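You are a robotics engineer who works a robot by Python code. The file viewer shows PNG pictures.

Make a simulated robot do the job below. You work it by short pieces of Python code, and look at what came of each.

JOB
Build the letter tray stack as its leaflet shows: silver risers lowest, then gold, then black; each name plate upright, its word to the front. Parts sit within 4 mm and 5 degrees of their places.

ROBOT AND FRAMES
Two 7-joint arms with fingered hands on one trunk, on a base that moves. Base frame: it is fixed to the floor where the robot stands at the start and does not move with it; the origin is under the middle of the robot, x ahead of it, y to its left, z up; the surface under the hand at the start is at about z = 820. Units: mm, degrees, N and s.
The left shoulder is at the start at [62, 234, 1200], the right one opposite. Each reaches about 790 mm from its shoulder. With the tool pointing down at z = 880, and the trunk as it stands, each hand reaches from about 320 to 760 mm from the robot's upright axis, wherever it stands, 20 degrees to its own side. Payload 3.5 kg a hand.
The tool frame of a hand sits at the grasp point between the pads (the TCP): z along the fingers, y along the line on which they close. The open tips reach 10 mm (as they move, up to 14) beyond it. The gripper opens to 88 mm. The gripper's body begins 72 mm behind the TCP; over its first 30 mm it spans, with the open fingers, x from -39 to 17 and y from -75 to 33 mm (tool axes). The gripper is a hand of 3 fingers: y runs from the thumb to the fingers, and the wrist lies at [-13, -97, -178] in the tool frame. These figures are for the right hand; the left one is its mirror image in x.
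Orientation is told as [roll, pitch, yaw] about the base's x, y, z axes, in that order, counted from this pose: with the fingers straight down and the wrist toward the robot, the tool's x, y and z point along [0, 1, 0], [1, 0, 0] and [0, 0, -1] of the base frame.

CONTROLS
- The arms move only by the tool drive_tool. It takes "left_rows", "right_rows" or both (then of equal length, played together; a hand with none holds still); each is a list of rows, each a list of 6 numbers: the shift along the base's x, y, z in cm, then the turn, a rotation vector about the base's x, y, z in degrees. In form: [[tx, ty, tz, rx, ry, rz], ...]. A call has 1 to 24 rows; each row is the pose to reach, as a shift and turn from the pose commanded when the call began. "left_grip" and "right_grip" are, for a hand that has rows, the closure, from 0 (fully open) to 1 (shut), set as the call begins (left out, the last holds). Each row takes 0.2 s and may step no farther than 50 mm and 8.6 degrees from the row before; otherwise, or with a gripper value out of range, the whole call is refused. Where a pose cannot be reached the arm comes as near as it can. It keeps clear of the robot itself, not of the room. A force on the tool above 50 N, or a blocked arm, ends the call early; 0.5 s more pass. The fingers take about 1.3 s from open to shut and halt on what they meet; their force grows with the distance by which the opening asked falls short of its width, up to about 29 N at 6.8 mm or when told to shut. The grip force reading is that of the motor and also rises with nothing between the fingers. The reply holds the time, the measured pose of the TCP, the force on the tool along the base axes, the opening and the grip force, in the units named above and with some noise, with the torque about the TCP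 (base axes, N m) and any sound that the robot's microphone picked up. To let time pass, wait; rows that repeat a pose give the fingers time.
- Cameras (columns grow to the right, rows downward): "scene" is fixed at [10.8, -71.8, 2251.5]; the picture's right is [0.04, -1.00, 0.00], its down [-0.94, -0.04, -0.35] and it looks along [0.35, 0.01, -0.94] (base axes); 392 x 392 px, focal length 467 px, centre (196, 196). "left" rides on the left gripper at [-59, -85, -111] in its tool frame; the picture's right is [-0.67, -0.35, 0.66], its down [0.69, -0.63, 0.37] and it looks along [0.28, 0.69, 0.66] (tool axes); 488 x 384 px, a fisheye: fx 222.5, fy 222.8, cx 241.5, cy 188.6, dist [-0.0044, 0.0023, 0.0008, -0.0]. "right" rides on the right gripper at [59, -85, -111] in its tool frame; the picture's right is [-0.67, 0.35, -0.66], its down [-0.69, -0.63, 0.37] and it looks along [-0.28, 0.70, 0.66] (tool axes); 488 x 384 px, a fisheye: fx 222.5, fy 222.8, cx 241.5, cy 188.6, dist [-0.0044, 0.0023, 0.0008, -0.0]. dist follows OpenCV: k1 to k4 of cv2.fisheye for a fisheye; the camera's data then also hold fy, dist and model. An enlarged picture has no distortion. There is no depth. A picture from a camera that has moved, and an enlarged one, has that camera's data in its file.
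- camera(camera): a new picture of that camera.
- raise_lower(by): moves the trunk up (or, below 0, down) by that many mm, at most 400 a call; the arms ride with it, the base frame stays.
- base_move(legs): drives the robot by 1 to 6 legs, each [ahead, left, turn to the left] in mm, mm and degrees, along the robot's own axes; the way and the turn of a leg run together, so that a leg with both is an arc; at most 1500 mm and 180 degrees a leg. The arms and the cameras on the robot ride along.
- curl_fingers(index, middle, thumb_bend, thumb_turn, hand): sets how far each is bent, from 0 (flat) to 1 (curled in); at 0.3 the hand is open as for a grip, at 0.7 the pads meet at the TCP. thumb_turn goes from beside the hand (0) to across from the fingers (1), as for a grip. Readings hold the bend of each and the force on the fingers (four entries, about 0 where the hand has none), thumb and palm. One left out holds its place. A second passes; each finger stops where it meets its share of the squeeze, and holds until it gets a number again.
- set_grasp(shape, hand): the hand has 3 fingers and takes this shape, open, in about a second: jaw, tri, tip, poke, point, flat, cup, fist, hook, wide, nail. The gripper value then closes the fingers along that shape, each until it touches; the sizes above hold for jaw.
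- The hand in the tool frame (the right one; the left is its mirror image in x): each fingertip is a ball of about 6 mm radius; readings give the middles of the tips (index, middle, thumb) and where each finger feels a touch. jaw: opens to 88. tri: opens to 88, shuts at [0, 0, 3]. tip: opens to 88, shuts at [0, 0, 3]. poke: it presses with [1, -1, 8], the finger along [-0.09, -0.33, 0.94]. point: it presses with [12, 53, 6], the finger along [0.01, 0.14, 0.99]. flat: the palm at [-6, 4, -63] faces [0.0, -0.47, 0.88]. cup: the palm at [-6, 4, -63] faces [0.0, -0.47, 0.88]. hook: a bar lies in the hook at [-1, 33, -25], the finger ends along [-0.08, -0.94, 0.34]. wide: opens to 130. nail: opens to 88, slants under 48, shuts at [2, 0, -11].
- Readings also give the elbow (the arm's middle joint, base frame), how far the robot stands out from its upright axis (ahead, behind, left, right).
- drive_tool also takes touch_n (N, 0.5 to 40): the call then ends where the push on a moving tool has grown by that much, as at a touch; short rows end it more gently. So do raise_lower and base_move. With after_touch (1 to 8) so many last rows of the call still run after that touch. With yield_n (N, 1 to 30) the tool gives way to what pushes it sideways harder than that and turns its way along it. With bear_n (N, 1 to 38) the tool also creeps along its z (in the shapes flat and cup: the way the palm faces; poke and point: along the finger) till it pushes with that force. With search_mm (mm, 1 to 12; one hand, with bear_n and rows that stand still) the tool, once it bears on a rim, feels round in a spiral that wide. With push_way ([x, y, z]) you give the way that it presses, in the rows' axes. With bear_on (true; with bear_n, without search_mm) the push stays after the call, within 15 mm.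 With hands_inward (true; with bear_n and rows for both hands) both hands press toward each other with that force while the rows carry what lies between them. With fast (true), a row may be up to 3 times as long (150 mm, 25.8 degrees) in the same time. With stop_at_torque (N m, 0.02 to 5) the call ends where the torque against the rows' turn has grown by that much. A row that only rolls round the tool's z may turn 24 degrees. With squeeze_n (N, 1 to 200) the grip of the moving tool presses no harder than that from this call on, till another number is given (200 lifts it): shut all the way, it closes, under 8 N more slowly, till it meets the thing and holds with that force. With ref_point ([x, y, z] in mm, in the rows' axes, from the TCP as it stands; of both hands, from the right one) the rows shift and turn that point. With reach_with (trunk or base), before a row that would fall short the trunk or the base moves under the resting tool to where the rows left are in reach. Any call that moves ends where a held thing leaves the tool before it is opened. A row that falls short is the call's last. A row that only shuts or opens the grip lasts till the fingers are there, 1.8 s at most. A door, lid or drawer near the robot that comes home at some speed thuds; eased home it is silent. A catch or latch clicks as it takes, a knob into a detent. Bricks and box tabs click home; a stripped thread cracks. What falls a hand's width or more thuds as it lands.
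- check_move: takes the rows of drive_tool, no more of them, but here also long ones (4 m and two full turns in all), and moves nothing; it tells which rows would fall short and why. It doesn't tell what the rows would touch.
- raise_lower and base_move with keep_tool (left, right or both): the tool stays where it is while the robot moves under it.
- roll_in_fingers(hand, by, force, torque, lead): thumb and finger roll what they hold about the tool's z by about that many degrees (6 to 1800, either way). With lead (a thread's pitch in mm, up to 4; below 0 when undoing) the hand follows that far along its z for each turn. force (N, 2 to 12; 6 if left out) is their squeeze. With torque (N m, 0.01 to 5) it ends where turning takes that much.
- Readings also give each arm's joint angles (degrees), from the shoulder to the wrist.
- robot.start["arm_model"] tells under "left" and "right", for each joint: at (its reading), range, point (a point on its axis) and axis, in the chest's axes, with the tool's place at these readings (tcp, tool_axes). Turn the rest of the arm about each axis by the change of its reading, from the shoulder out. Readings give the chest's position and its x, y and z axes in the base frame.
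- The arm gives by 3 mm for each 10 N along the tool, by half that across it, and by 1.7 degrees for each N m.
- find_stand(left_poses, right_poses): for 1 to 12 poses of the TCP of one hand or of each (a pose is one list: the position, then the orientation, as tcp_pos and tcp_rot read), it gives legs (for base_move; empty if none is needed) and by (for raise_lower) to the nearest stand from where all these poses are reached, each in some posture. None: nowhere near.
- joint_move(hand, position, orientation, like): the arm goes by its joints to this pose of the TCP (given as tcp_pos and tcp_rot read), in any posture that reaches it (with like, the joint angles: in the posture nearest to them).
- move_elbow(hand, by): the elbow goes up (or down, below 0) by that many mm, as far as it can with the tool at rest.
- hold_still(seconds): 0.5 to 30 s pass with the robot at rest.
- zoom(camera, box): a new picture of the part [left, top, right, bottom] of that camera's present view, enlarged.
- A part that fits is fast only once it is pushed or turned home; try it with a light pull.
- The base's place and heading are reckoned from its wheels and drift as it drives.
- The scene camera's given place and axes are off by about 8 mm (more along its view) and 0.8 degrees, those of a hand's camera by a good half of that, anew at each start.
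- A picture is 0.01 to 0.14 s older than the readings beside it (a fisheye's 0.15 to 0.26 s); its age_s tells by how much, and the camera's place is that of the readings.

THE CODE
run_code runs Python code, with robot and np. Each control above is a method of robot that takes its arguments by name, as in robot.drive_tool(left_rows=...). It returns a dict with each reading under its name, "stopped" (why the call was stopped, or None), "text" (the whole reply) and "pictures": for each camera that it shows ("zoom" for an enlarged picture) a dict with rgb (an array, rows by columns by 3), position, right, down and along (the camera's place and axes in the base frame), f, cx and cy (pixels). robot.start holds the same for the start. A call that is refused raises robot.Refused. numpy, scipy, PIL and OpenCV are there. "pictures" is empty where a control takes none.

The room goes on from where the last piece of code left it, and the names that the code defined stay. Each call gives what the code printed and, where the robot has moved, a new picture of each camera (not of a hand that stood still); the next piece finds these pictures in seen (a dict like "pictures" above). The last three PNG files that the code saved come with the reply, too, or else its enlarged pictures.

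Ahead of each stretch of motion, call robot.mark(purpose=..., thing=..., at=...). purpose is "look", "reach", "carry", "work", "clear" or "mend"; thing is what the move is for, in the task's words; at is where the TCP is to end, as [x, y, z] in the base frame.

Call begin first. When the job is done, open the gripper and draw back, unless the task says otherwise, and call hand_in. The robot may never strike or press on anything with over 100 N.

Request:
begin()

```text
The code runs in /workdir/runs/start0.
clock: 0.0
left_tcp_pos: [502.9, -74.6, 1160.3]
left_tcp_rot: [0.1, 0.2, -0.1]
left_contact_force: [1.2, -0.5, -0.3]
left_ft_torque: [-0.01, 0.01, 0.01]
left_gripper_width: 87.6
left_grasp_force: 0.1
left_shape: jaw
left_bend: [0.3, 0.3, 0.3, 0.97]
left_finger forces: [0.0, 0.0, 0.0, 0.0, 0.0, 0.1]
left_fingertips: [[-5.1, 49.3, 2.4], [9.2, 49.7, 2.9], [0.0, -50.5, 0.9]]
left_joint angles: [97.8, 17.7, -48.4, 85.2, 103.0, -137.9, 125.1]
left_elbow: [362.0, 197.8, 1222.8]
right_tcp_pos: [308.4, -466.6, 1029.7]
right_tcp_rot: [0.1, 0.2, -0.1]
right_contact_force: [1.1, 0.1, 0.3]
right_ft_torque: [0.01, -0.04, 0.0]
right_gripper_width: 87.5
right_grasp_force: 0.0
right_shape: jaw
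right_bend: [0.3, 0.3, 0.3, 0.97]
right_finger forces: [0.0, 0.0, 0.0, 0.1, 0.0, 0.1]
right_fingertips: [[4.8, 49.5, 2.1], [-8.8, 50.6, 3.2], [-0.9, -49.8, 0.3]]
right_joint angles: [24.2, 146.9, -59.3, 132.9, -2.6, 6.9, 120.6]
right_elbow: [14.8, -427.8, 1415.9]
trunk travel left (down, up): [-260.0, 195.0]
robot x, y, heading: [1.1, 0.7, 0.0]
stands out: [566.0, 230.0, 300.0, 535.0]
chest position: [3.0, -1.8, 1183.6]
chest axes: [[0.9946, 0.0002, -0.1038], [0.0, 1.0, 0.0017], [0.1038, -0.0017, 0.9946]]
at 0 s; pictures: scene, right, left
```

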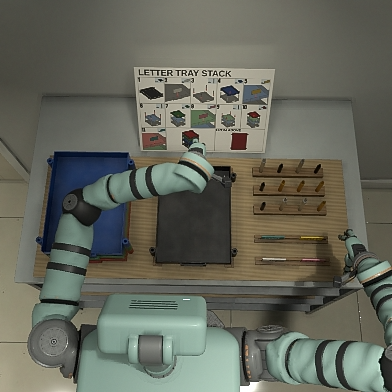

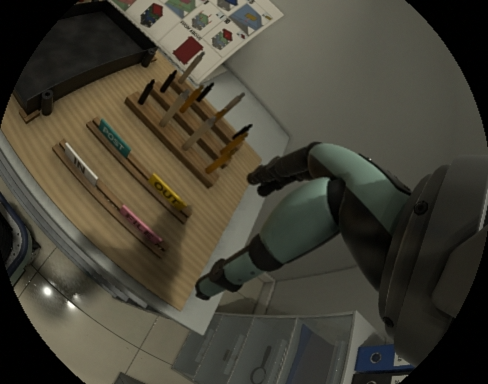

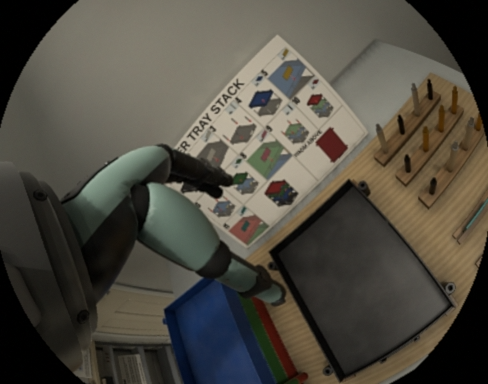

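```python
from PIL import Image
import os
print(robot.start.keys())
for k,v in robot.start['pictures'].items():
    print(k,{a:(b if a!='rgb' else b.shape) for a,b in v.items()})
print(robot.start['arm_model'])
def save(p,name,scale=1):
    im=Image.fromarray(p['rgb'] if isinstance(p,dict) else p)
    if scale!=1: im=im.resize((int(im.width*scale),int(im.height*scale)),Image.LANCZOS)
    im.save(name)
z=robot.zoom(camera='scene',box=[130,60,280,160]); print(z['text']); print({a:(b if a!='rgb' else b.shape) for a,b in z['pictures']['zoom'].items()})
save(z['pictures']['zoom'],'a.png',2)
z=robot.zoom(camera='scene',box=[130,62,205,137]); save(z['pictures']['zoom'],'b.png',2)
z=robot.zoom(camera='scene',box=[200,62,275,137]); save(z['pictures']['zoom'],'c.png',2)
```

```text
dict_keys(['stopped', 'text', 'clock', 'left_tcp_pos', 'left_tcp_rot', 'left_contact_force', 'left_ft_torque', 'left_gripper_width', 'left_grasp_force', 'left_shape', 'left_bend', 'left_finger forces', 'left_fingertips', 'left_joint angles', 'left_elbow', 'right_tcp_pos', 'right_tcp_rot', 'right_contact_force', 'right_ft_torque', 'right_gripper_width', 'right_grasp_force', 'right_shape', 'right_bend', 'right_finger forces', 'right_fingertips', 'right_joint angles', 'right_elbow', 'trunk travel left (down, up)', 'robot x, y, heading', 'stands out', 'chest position', 'chest axes', 'pictures', 'arm_model'])
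scene {'position': array([  10.8,  -71.8, 2251.5]), 'right': array([ 0.0377, -0.9993,  0.    ]), 'down': array([-0.9358, -0.0354, -0.3508]), 'along': array([ 0.3505,  0.0132, -0.9365]), 'f': 466.9, 'cx': 196.0, 'cy': 196.0, 'age_s': 0.095, 'rgb': (392, 392, 3)}
right {'position': array([ 224.5, -407.4, 1141. ]), 'right': array([ 0.3498, -0.6716,  0.6531]), 'down': array([-0.6286, -0.6852, -0.3679]), 'along': array([ 0.6946, -0.2818, -0.6618]), 'f': 222.5, 'cx': 241.5, 'cy': 188.6, 'fy': 222.8, 'dist': array([-0.0044,  0.0023,  0.0008, -0.    ]), 'model': 'fisheye', 'age_s': 0.212, 'rgb': (384, 488, 3)}
left {'position': array([ 416.9, -134.6, 1270.9]), 'right': array([-0.3494, -0.6689, -0.6561]), 'down': array([-0.6289,  0.6866, -0.3649]), 'along': array([ 0.6945,  0.2851, -0.6606]), 'f': 222.5, 'cx': 241.5, 'cy': 188.6, 'fy': 222.8, 'dist': array([-0.0044,  0.0023,  0.0008, -0.    ]), 'model': 'fisheye', 'age_s': 0.237, 'rgb': (384, 488, 3)}
{'left': {'at': [97.79, 17.71, -48.35, 85.22, 102.96, -137.94, 125.08], 'range': [[-66.0, 170.0], [-23.0, 147.0], [-147.0, 147.0], [2.0, 144.0], [-164.0, 164.0], [-164.0, 164.0], [-172.0, 172.0]], 'point': [[37.3, 175.0, 0.7], [57.0, 235.7, 22.3], [146.5, 232.9, 34.4], [352.8, 200.1, 74.6], [381.4, 118.3, 115.9], [381.1, -58.1, 197.6], [418.6, -58.2, 157.4]], 'axis': [[0.0005, -0.9558, -0.2939], [-0.1377, -0.2912, 0.9467], [-0.9904, 0.0313, -0.1344], [0.1092, -0.4178, -0.9019], [0.0016, 0.9074, -0.4202], [-0.8592, 0.4975, -0.1191], [-0.6824, 0.0019, 0.731]], 'slides': [False, False, False, False, False, False, False], 'tcp': [496.1, -71.2, 30.9], 'tool_axes': [[0.0001, 1.0, -0.0025], [0.9945, 0.0001, 0.105], [0.105, -0.0025, -0.9945]]}, 'right': {'at': [24.22, 146.94, -59.34, 132.94, -2.63, 6.91, 120.59], 'range': [[-66.0, 170.0], [-23.0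, 147.0], [-147.0, 147.0], [2.0, 144.0], [-164.0, 164.0], [-164.0, 164.0], [-172.0, 172.0]], 'point': [[37.3, -171.0, 1.3], [45.4, -237.9, 3.1], [21.6, -288.6, 74.0], [-12.9, -425.3, 233.3], [61.9, -457.9, 182.7], [201.7, -475.0, 48.7], [239.2, -475.1, 8.5]], 'axis': [[-0.0008, -0.9548, 0.2971], [-0.9111, -0.1217, -0.3937], [-0.2642, -0.5607, 0.7847], [0.6224, 0.5224, 0.5828], [0.7193, -0.0883, -0.6891], [0.8859, 0.4414, 0.1424], [0.6822, -0.0003, -0.7311]], 'slides': [False, False, False, False, False, False, False], 'tcp': [316.7, -462.4, -118.0], 'tool_axes': [[-0.0007, 1.0, -0.001], [0.9945, 0.0008, 0.1048], [0.1048, -0.0009, -0.9945]]}}
2.61 times; it has an f, cx and cy of its own
{'position': array([  10.8,  -71.8, 2251.5]), 'right': array([ 0.0377, -0.9993,  0.    ]), 'down': array([-0.9358, -0.0354, -0.3508]), 'along': array([ 0.3505,  0.0132, -0.9365]), 'f': 1220.2, 'cx': 172.5, 'cy': 420.7, 'age_s': 0.095, 'rgb': (392, 392, 3)}
at 0 s; pictures: a.png, b.png, c.png
```

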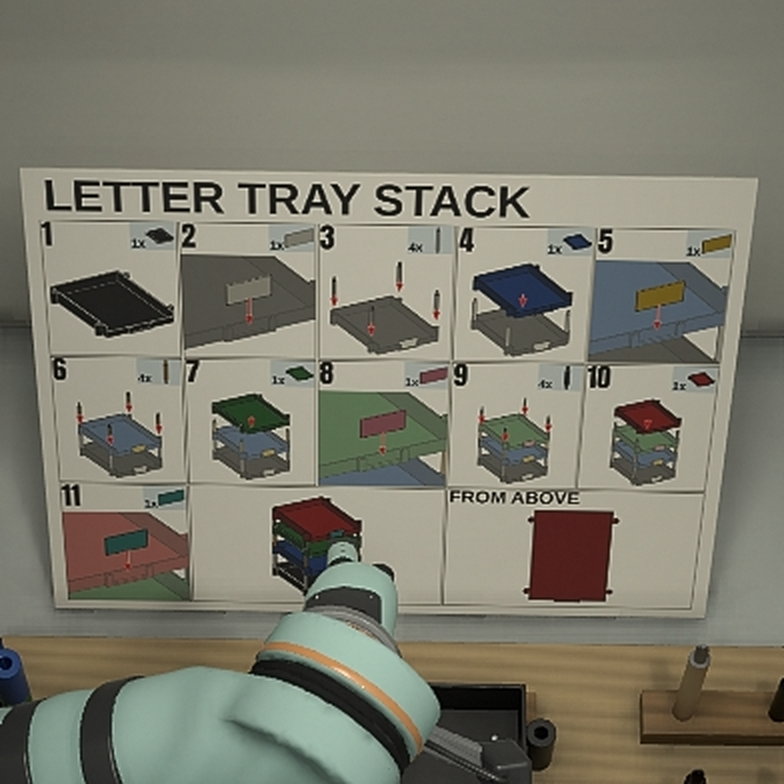

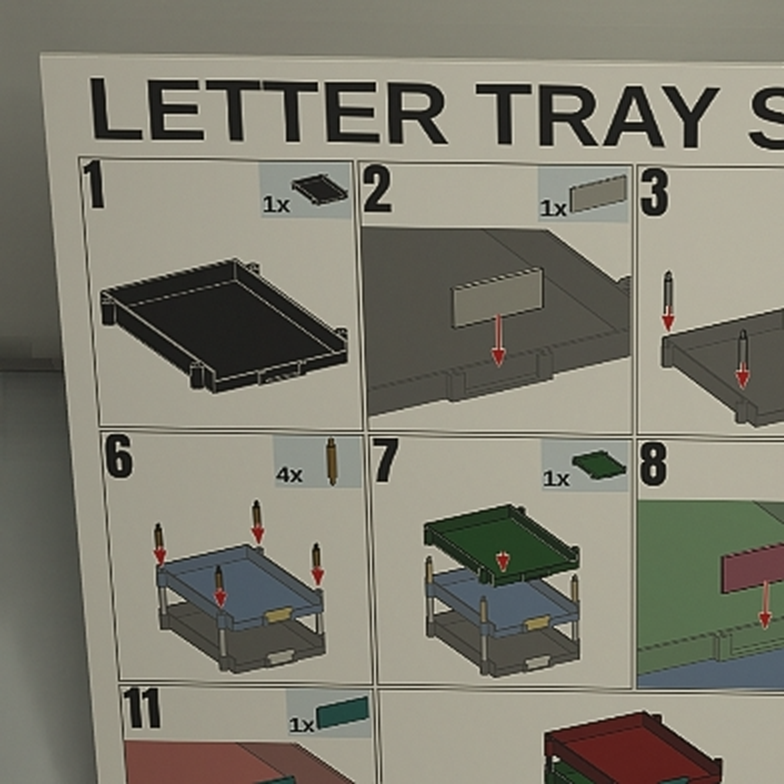

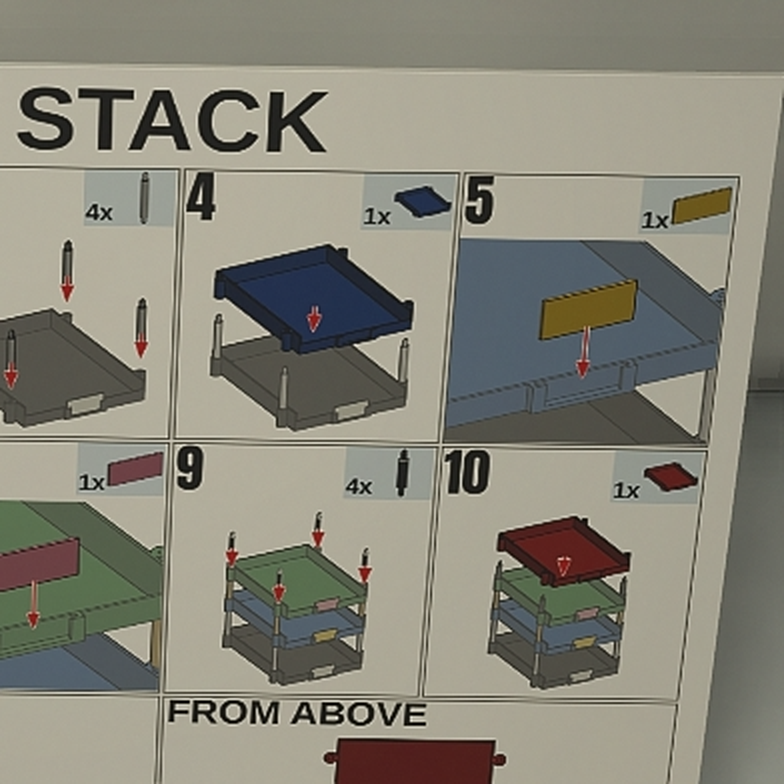

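```python
Z={}
def zoom(cam,box,name=None,scale=2):
    z=robot.zoom(camera=cam,box=box); p=z['pictures']['zoom']
    if name: save(p,name,scale)
    return p
Z['ris']=zoom('scene',[245,145,335,235],'a.png',2.5)
Z['pl']=zoom('scene',[245,205,335,295],'b.png',2.5)
Z['bt']=zoom('scene',[135,155,255,275],'c.png',2.5)
```

```text
at 0 s; pictures: a.png, b.png, c.png
```

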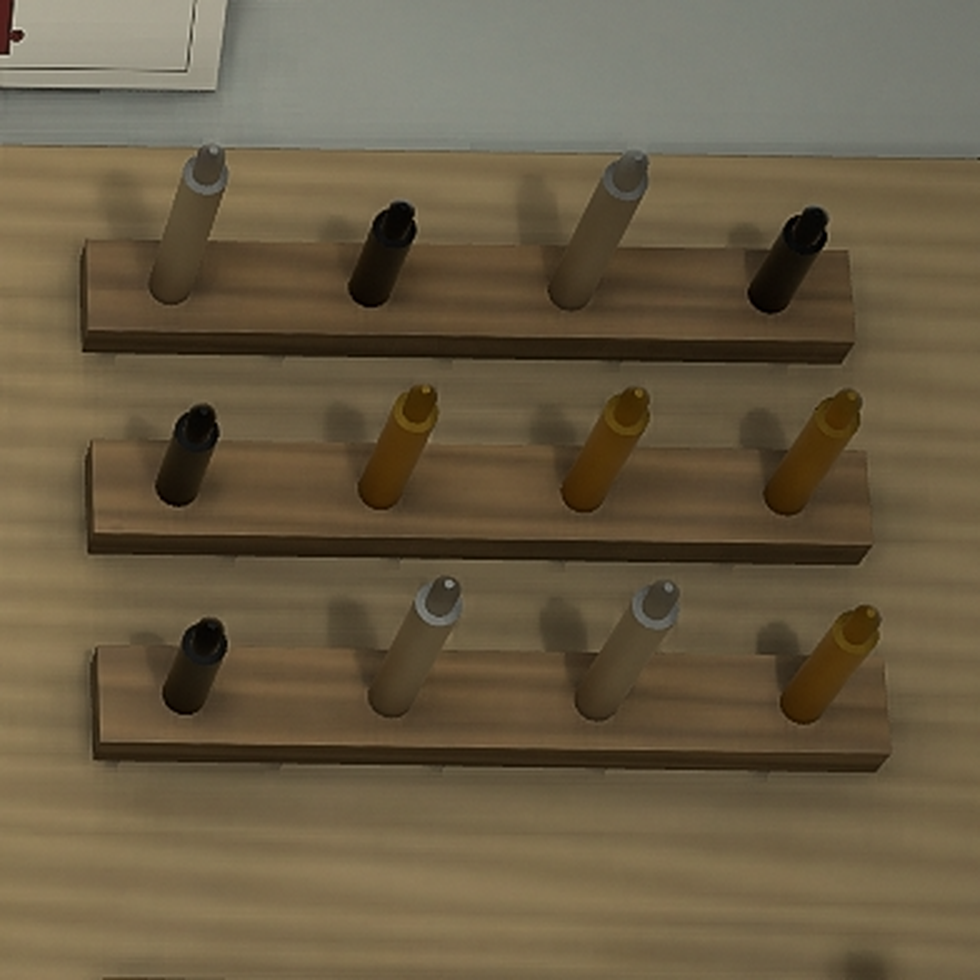

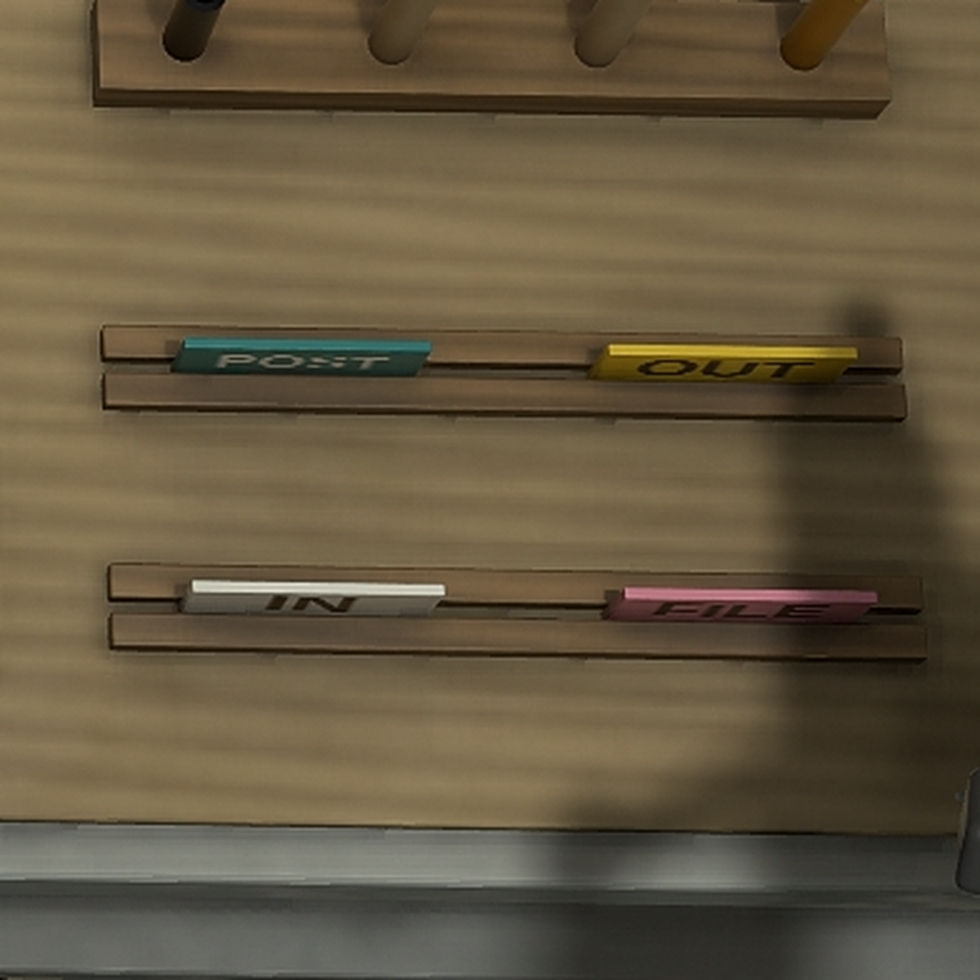

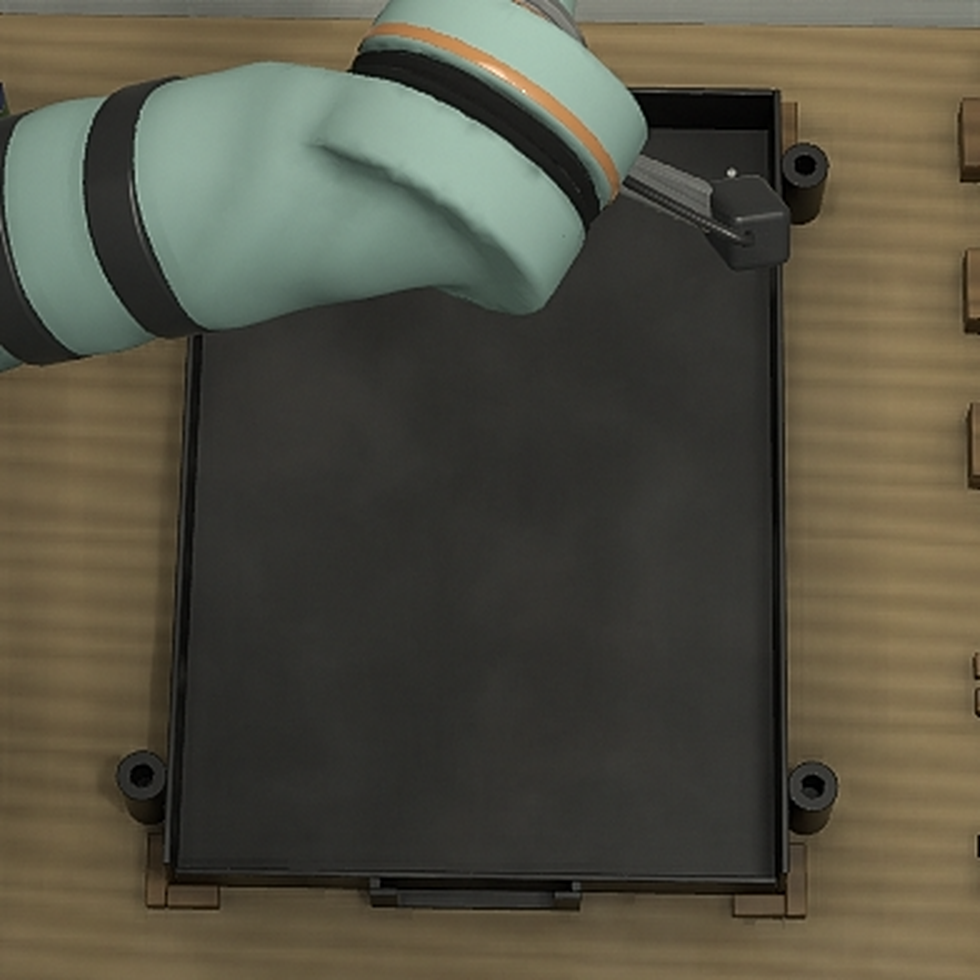

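```python
Z['st']=zoom('scene',[25,145,150,270],'a.png',2.5)
Z['r1']=zoom('right',[110,40,270,200],'b.png',2.5)
Z['r2']=zoom('right',[45,110,205,270],'c.png',2.5)
for k in Z: print(k,{a:(b if a!='rgb' else b.shape) for a,b in Z[k].items()})
```

```text
ris {'position': array([  10.8,  -71.8, 2251.5]), 'right': array([ 0.0377, -0.9993,  0.    ]), 'down': array([-0.9358, -0.0354, -0.3508]), 'along': array([ 0.3505,  0.0132, -0.9365]), 'f': 2033.6, 'cx': -213.4, 'cy': 222.1, 'age_s': 0.095, 'rgb': (392, 392, 3)}
pl {'position': array([  10.8,  -71.8, 2251.5]), 'right': array([ 0.0377, -0.9993,  0.    ]), 'down': array([-0.9358, -0.0354, -0.3508]), 'along': array([ 0.3505,  0.0132, -0.9365]), 'f': 2033.6, 'cx': -213.4, 'cy': -39.2, 'age_s': 0.095, 'rgb': (392, 392, 3)}
bt {'position': array([  10.8,  -71.8, 2251.5]), 'right': array([ 0.0377, -0.9993,  0.    ]), 'down': array([-0.9358, -0.0354, -0.3508]), 'along': array([ 0.3505,  0.0132, -0.9365]), 'f': 1525.2, 'cx': 199.3, 'cy': 133.9, 'age_s': 0.095, 'rgb': (392, 392, 3)}
st {'position': array([  10.8,  -71.8, 2251.5]), 'right': array([ 0.0377, -0.9993,  0.    ]), 'down': array([-0.9358, -0.0354, -0.3508]), 'along': array([ 0.3505,  0.0132, -0.9365]), 'f': 1464.2, 'cx': 536.3, 'cy': 159.9, 'age_s': 0.095, 'rgb': (392, 392, 3)}
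r1 {'position': array([ 224.5, -407.4, 1141. ]), 'right': array([ 0.3498, -0.6716,  0.6531]), 'down': array([-0.6286, -0.6852, -0.3679]), 'along': array([ 0.6946, -0.2818, -0.6618]), 'f': 494.4, 'cx': 409.6, 'cy': 459.1, 'age_s': 0.212, 'rgb': (488, 488, 3)}
r2 {'position': array([ 224.5, -407.4, 1141. ]), 'right': array([ 0.3498, -0.6716,  0.6531]), 'down': array([-0.6286, -0.6852, -0.3679]), 'along': array([ 0.6946, -0.2818, -0.6618]), 'f': 425.7, 'cx': 558.3, 'cy': 239.4, 'age_s': 0.212, 'rgb': (488, 488, 3)}
at 0 s; pictures: a.png, b.png, c.png
```

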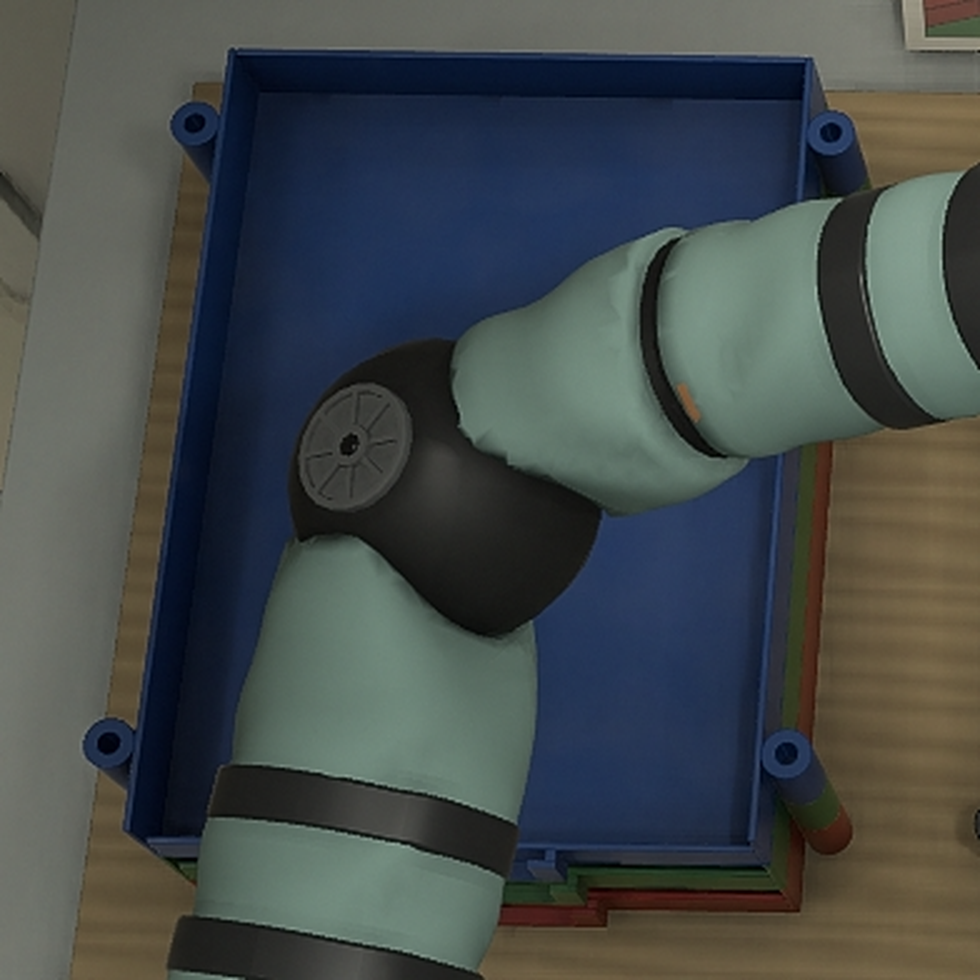

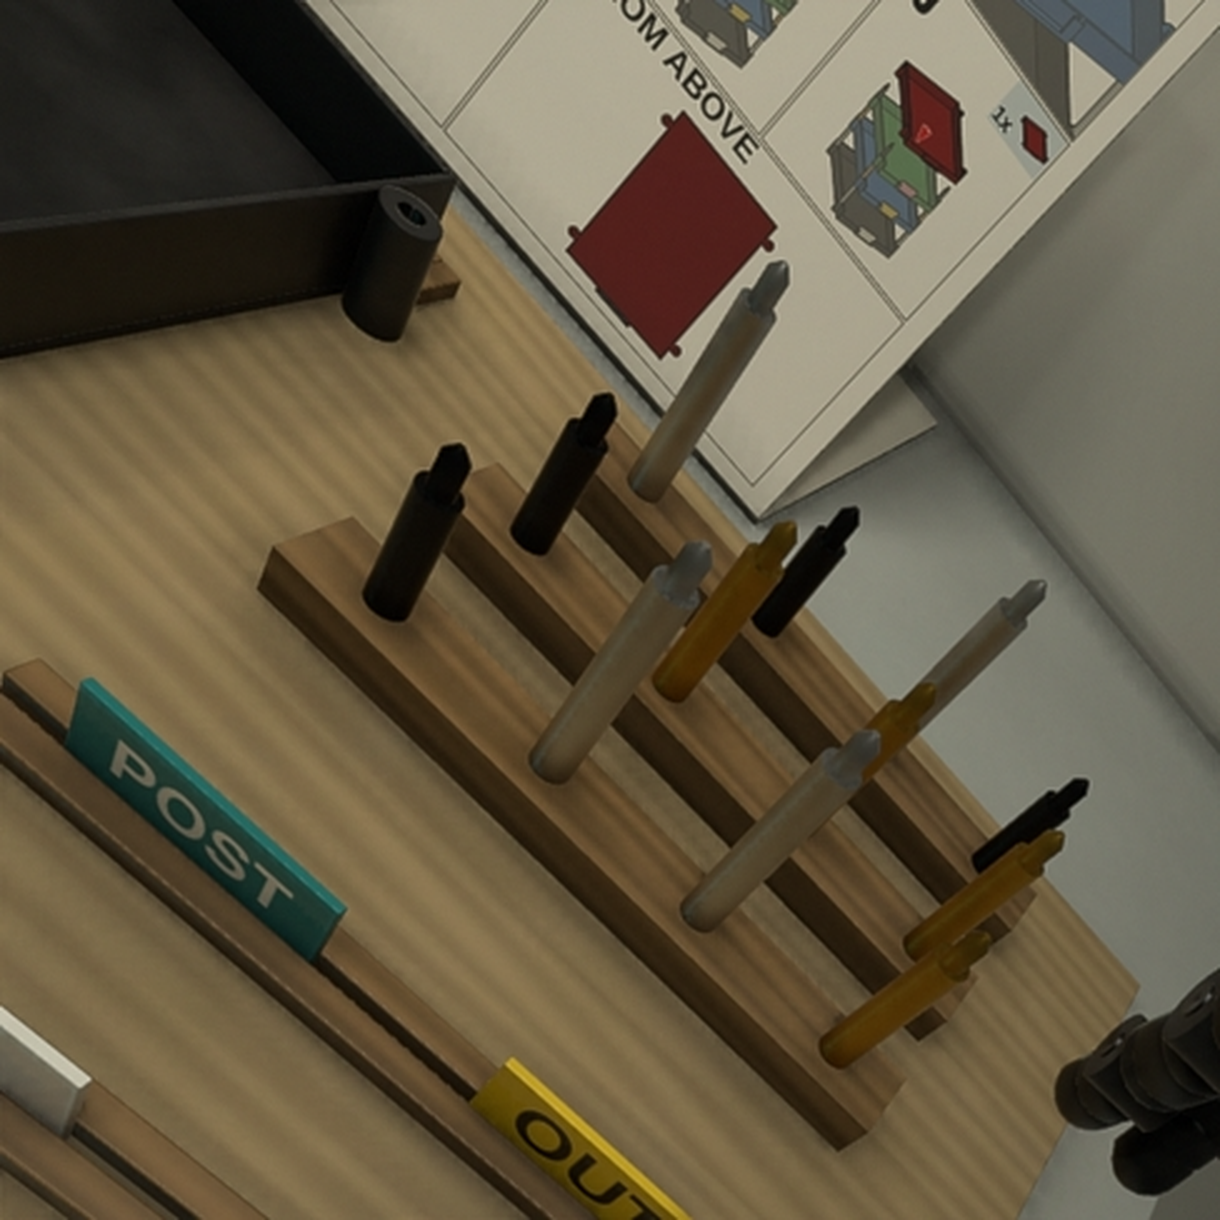

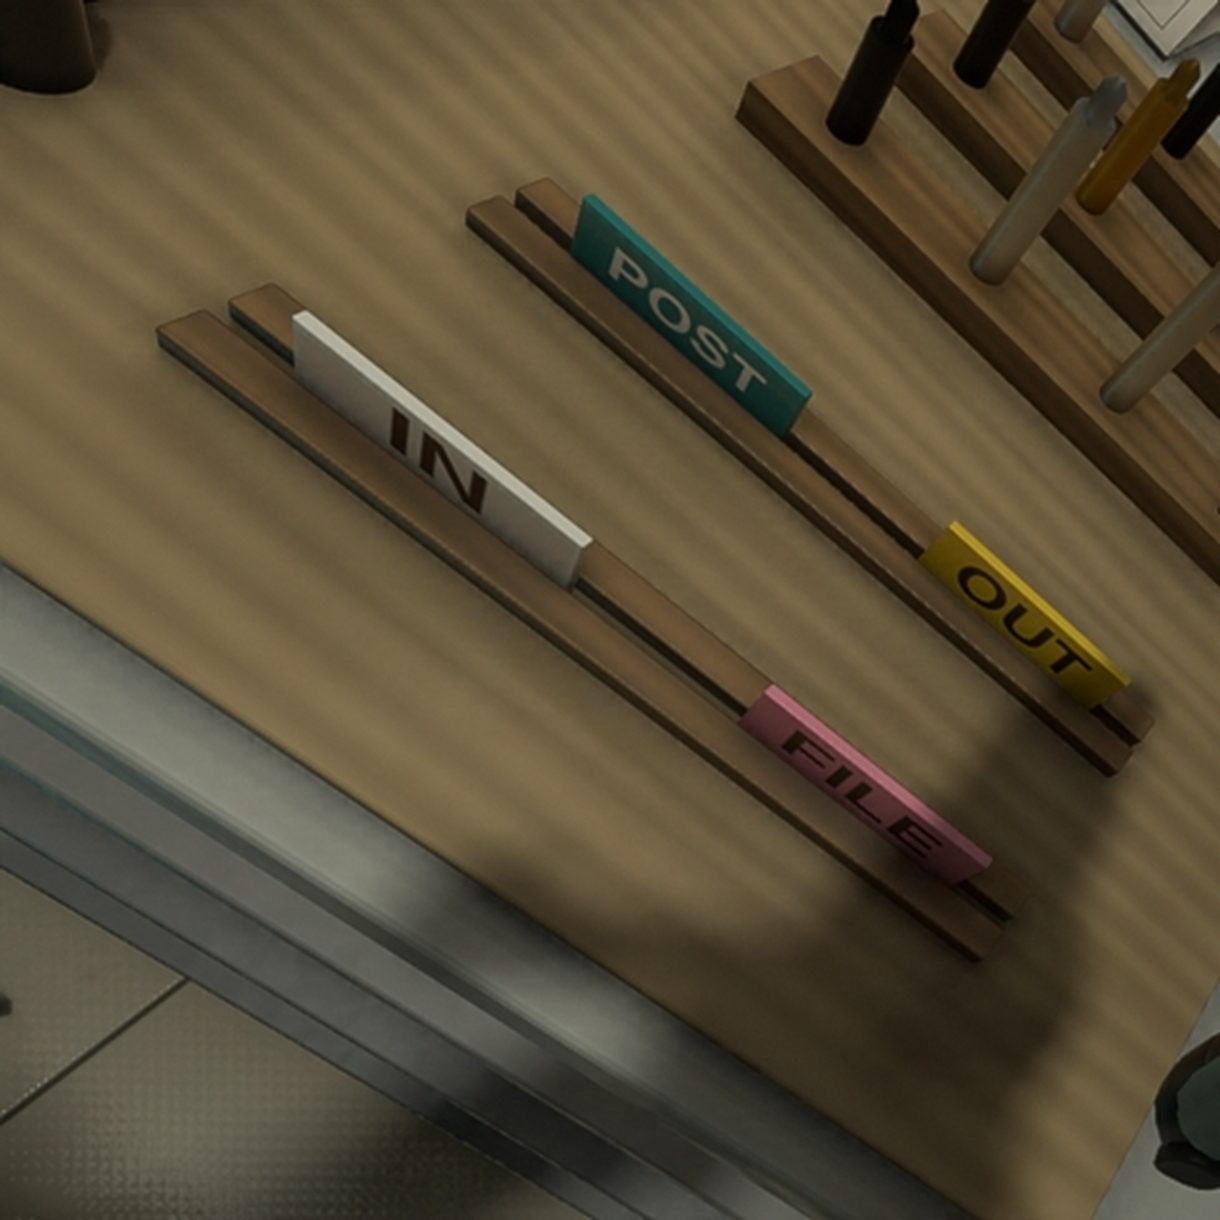

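```python
Z['l1']=zoom('left',[255,165,475,385],'a.png',2.5)
Z['r3']=zoom('right',[0,0,170,170],'b.png',2.5)
Z['l2']=zoom('left',[155,224,315,384],'c.png',2.5)
for k in ['l1','r3','l2']: print(k,{a:(b if a!='rgb' else b.shape) for a,b in Z[k].items()})
```

```text
Traceback (most recent call last):
  File "code4", line 2, in <module>
    Z['l1']=zoom('left',[255,165,475,385],'a.png',2.5)
            ~~~~^^^^^^^^^^^^^^^^^^^^^^^^^^^^^^^^^^^^^^
  File "code2", line 4, in zoom
    z=robot.zoom(camera=cam,box=box); p=z['pictures']['zoom']
Refused: 385 is not a number from 0 to 384
at 0 s; pictures: none, as the robot has not moved
```

```python
zoom('left',[250,160,310,220],'a.png',2)
Z['l3']=zoom('left',[360,315,440,384],'b.png',2)
Z['hold']=zoom('scene',[170,245,215,290],'c.png',2.5)
```

```text
at 0 s; pictures: a.png, b.png, c.png
```

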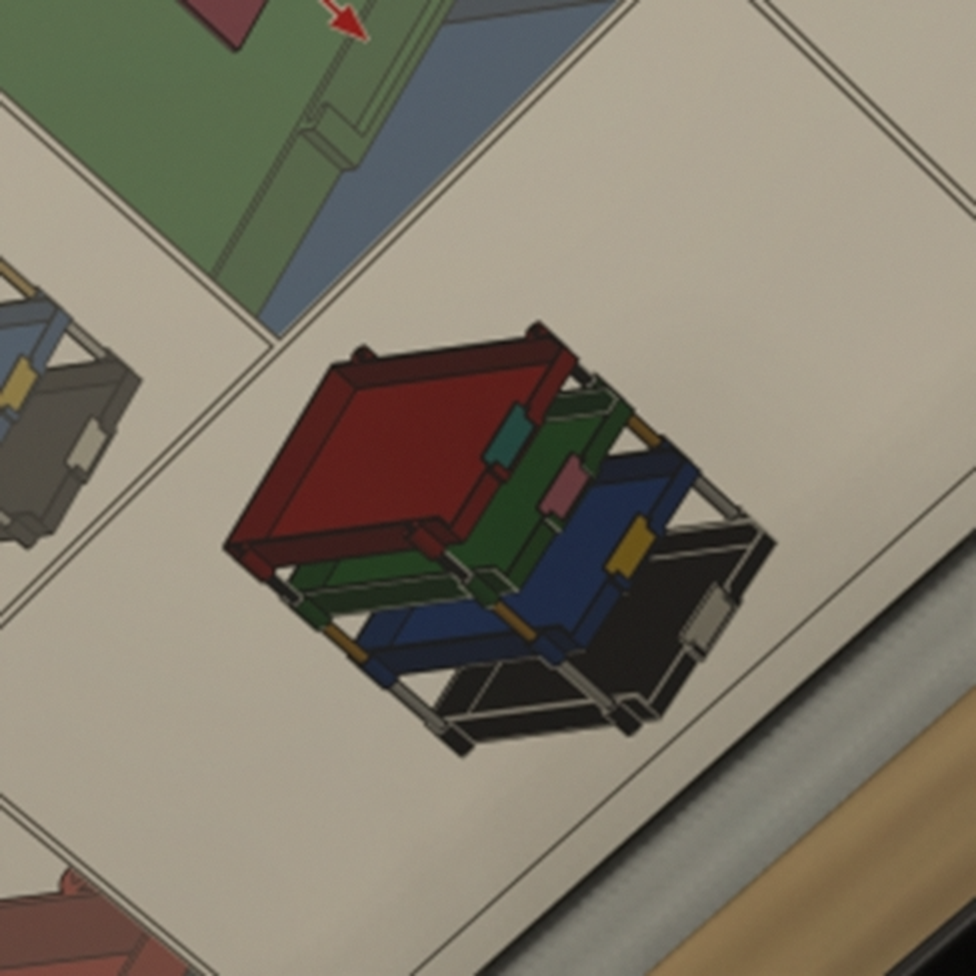

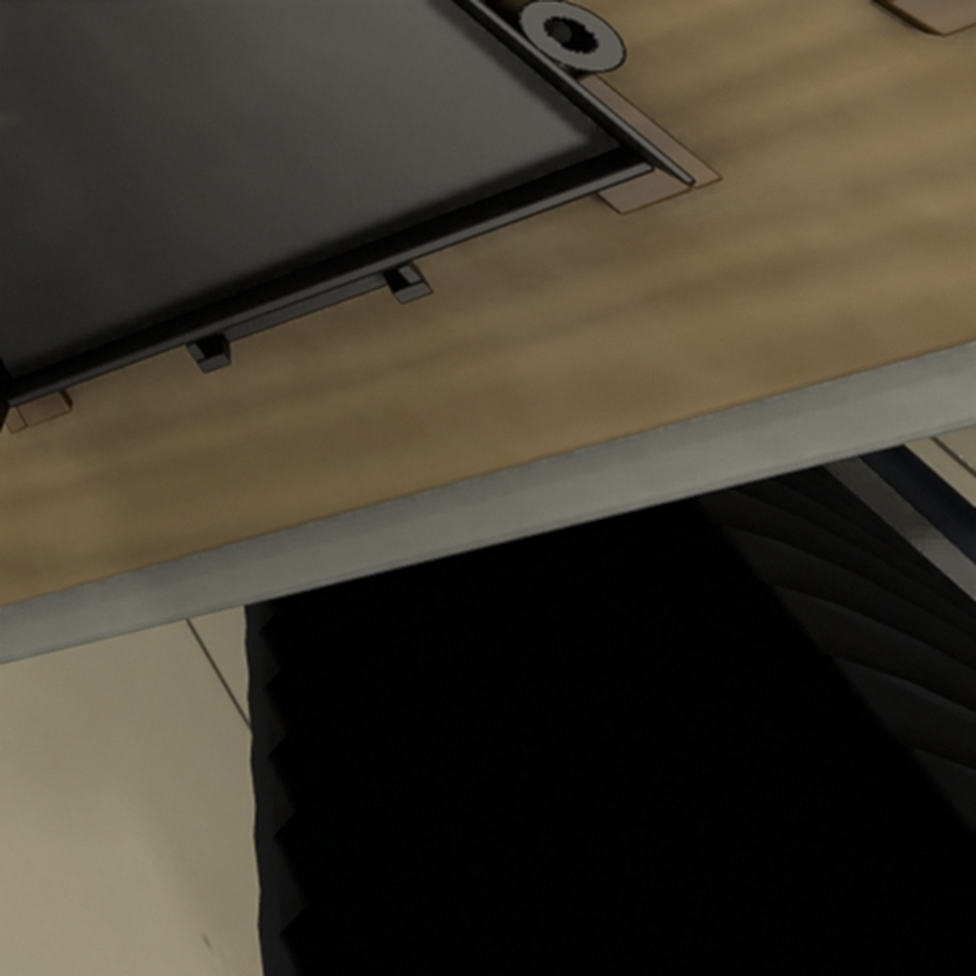

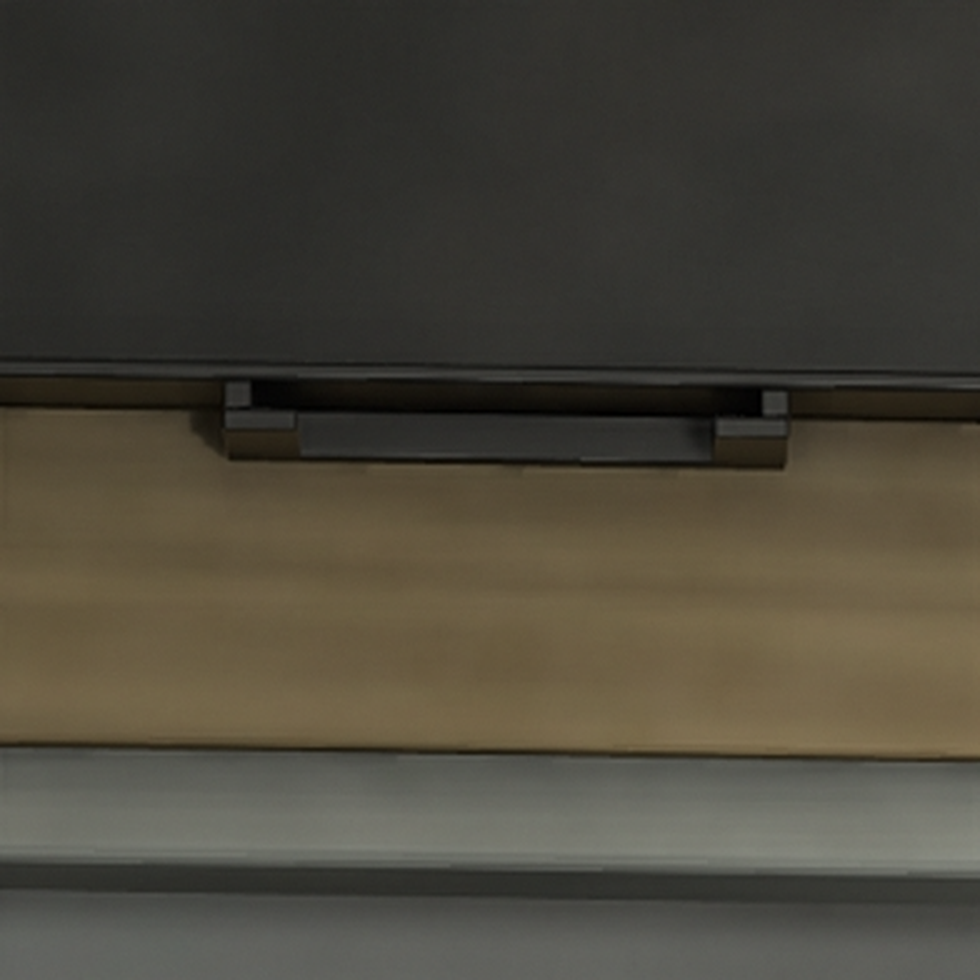

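```python
Z['l1']=zoom('left',[255,164,475,384],'a.png',2.5)
Z['r3']=zoom('right',[0,0,170,170],'b.png',2.5)
Z['l2']=zoom('left',[155,224,315,384],'c.png',2.5)
for k in ['l1','r3','l2']: print(k,{a:(b if a!='rgb' else b.shape) for a,b in Z[k].items()})
```

```text
l1 {'position': array([ 416.9, -134.6, 1270.9]), 'right': array([-0.3494, -0.6689, -0.6561]), 'down': array([-0.6289,  0.6866, -0.3649]), 'along': array([ 0.6945,  0.2851, -0.6606]), 'f': 209.5, 'cx': 38.6, 'cy': 38.6, 'age_s': 0.237, 'rgb': (488, 488, 3)}
r3 {'position': array([ 224.5, -407.4, 1141. ]), 'right': array([ 0.3498, -0.6716,  0.6531]), 'down': array([-0.6286, -0.6852, -0.3679]), 'along': array([ 0.6946, -0.2818, -0.6618]), 'f': 237.2, 'cx': 508.5, 'cy': 508.5, 'age_s': 0.212, 'rgb': (488, 488, 3)}
l2 {'position': array([ 416.9, -134.6, 1270.9]), 'right': array([-0.3494, -0.6689, -0.6561]), 'down': array([-0.6289,  0.6866, -0.3649]), 'along': array([ 0.6945,  0.2851, -0.6606]), 'f': 425.3, 'cx': 264.8, 'cy': -68.3, 'age_s': 0.237, 'rgb': (488, 488, 3)}
at 0 s; pictures: a.png, b.png, c.png
```

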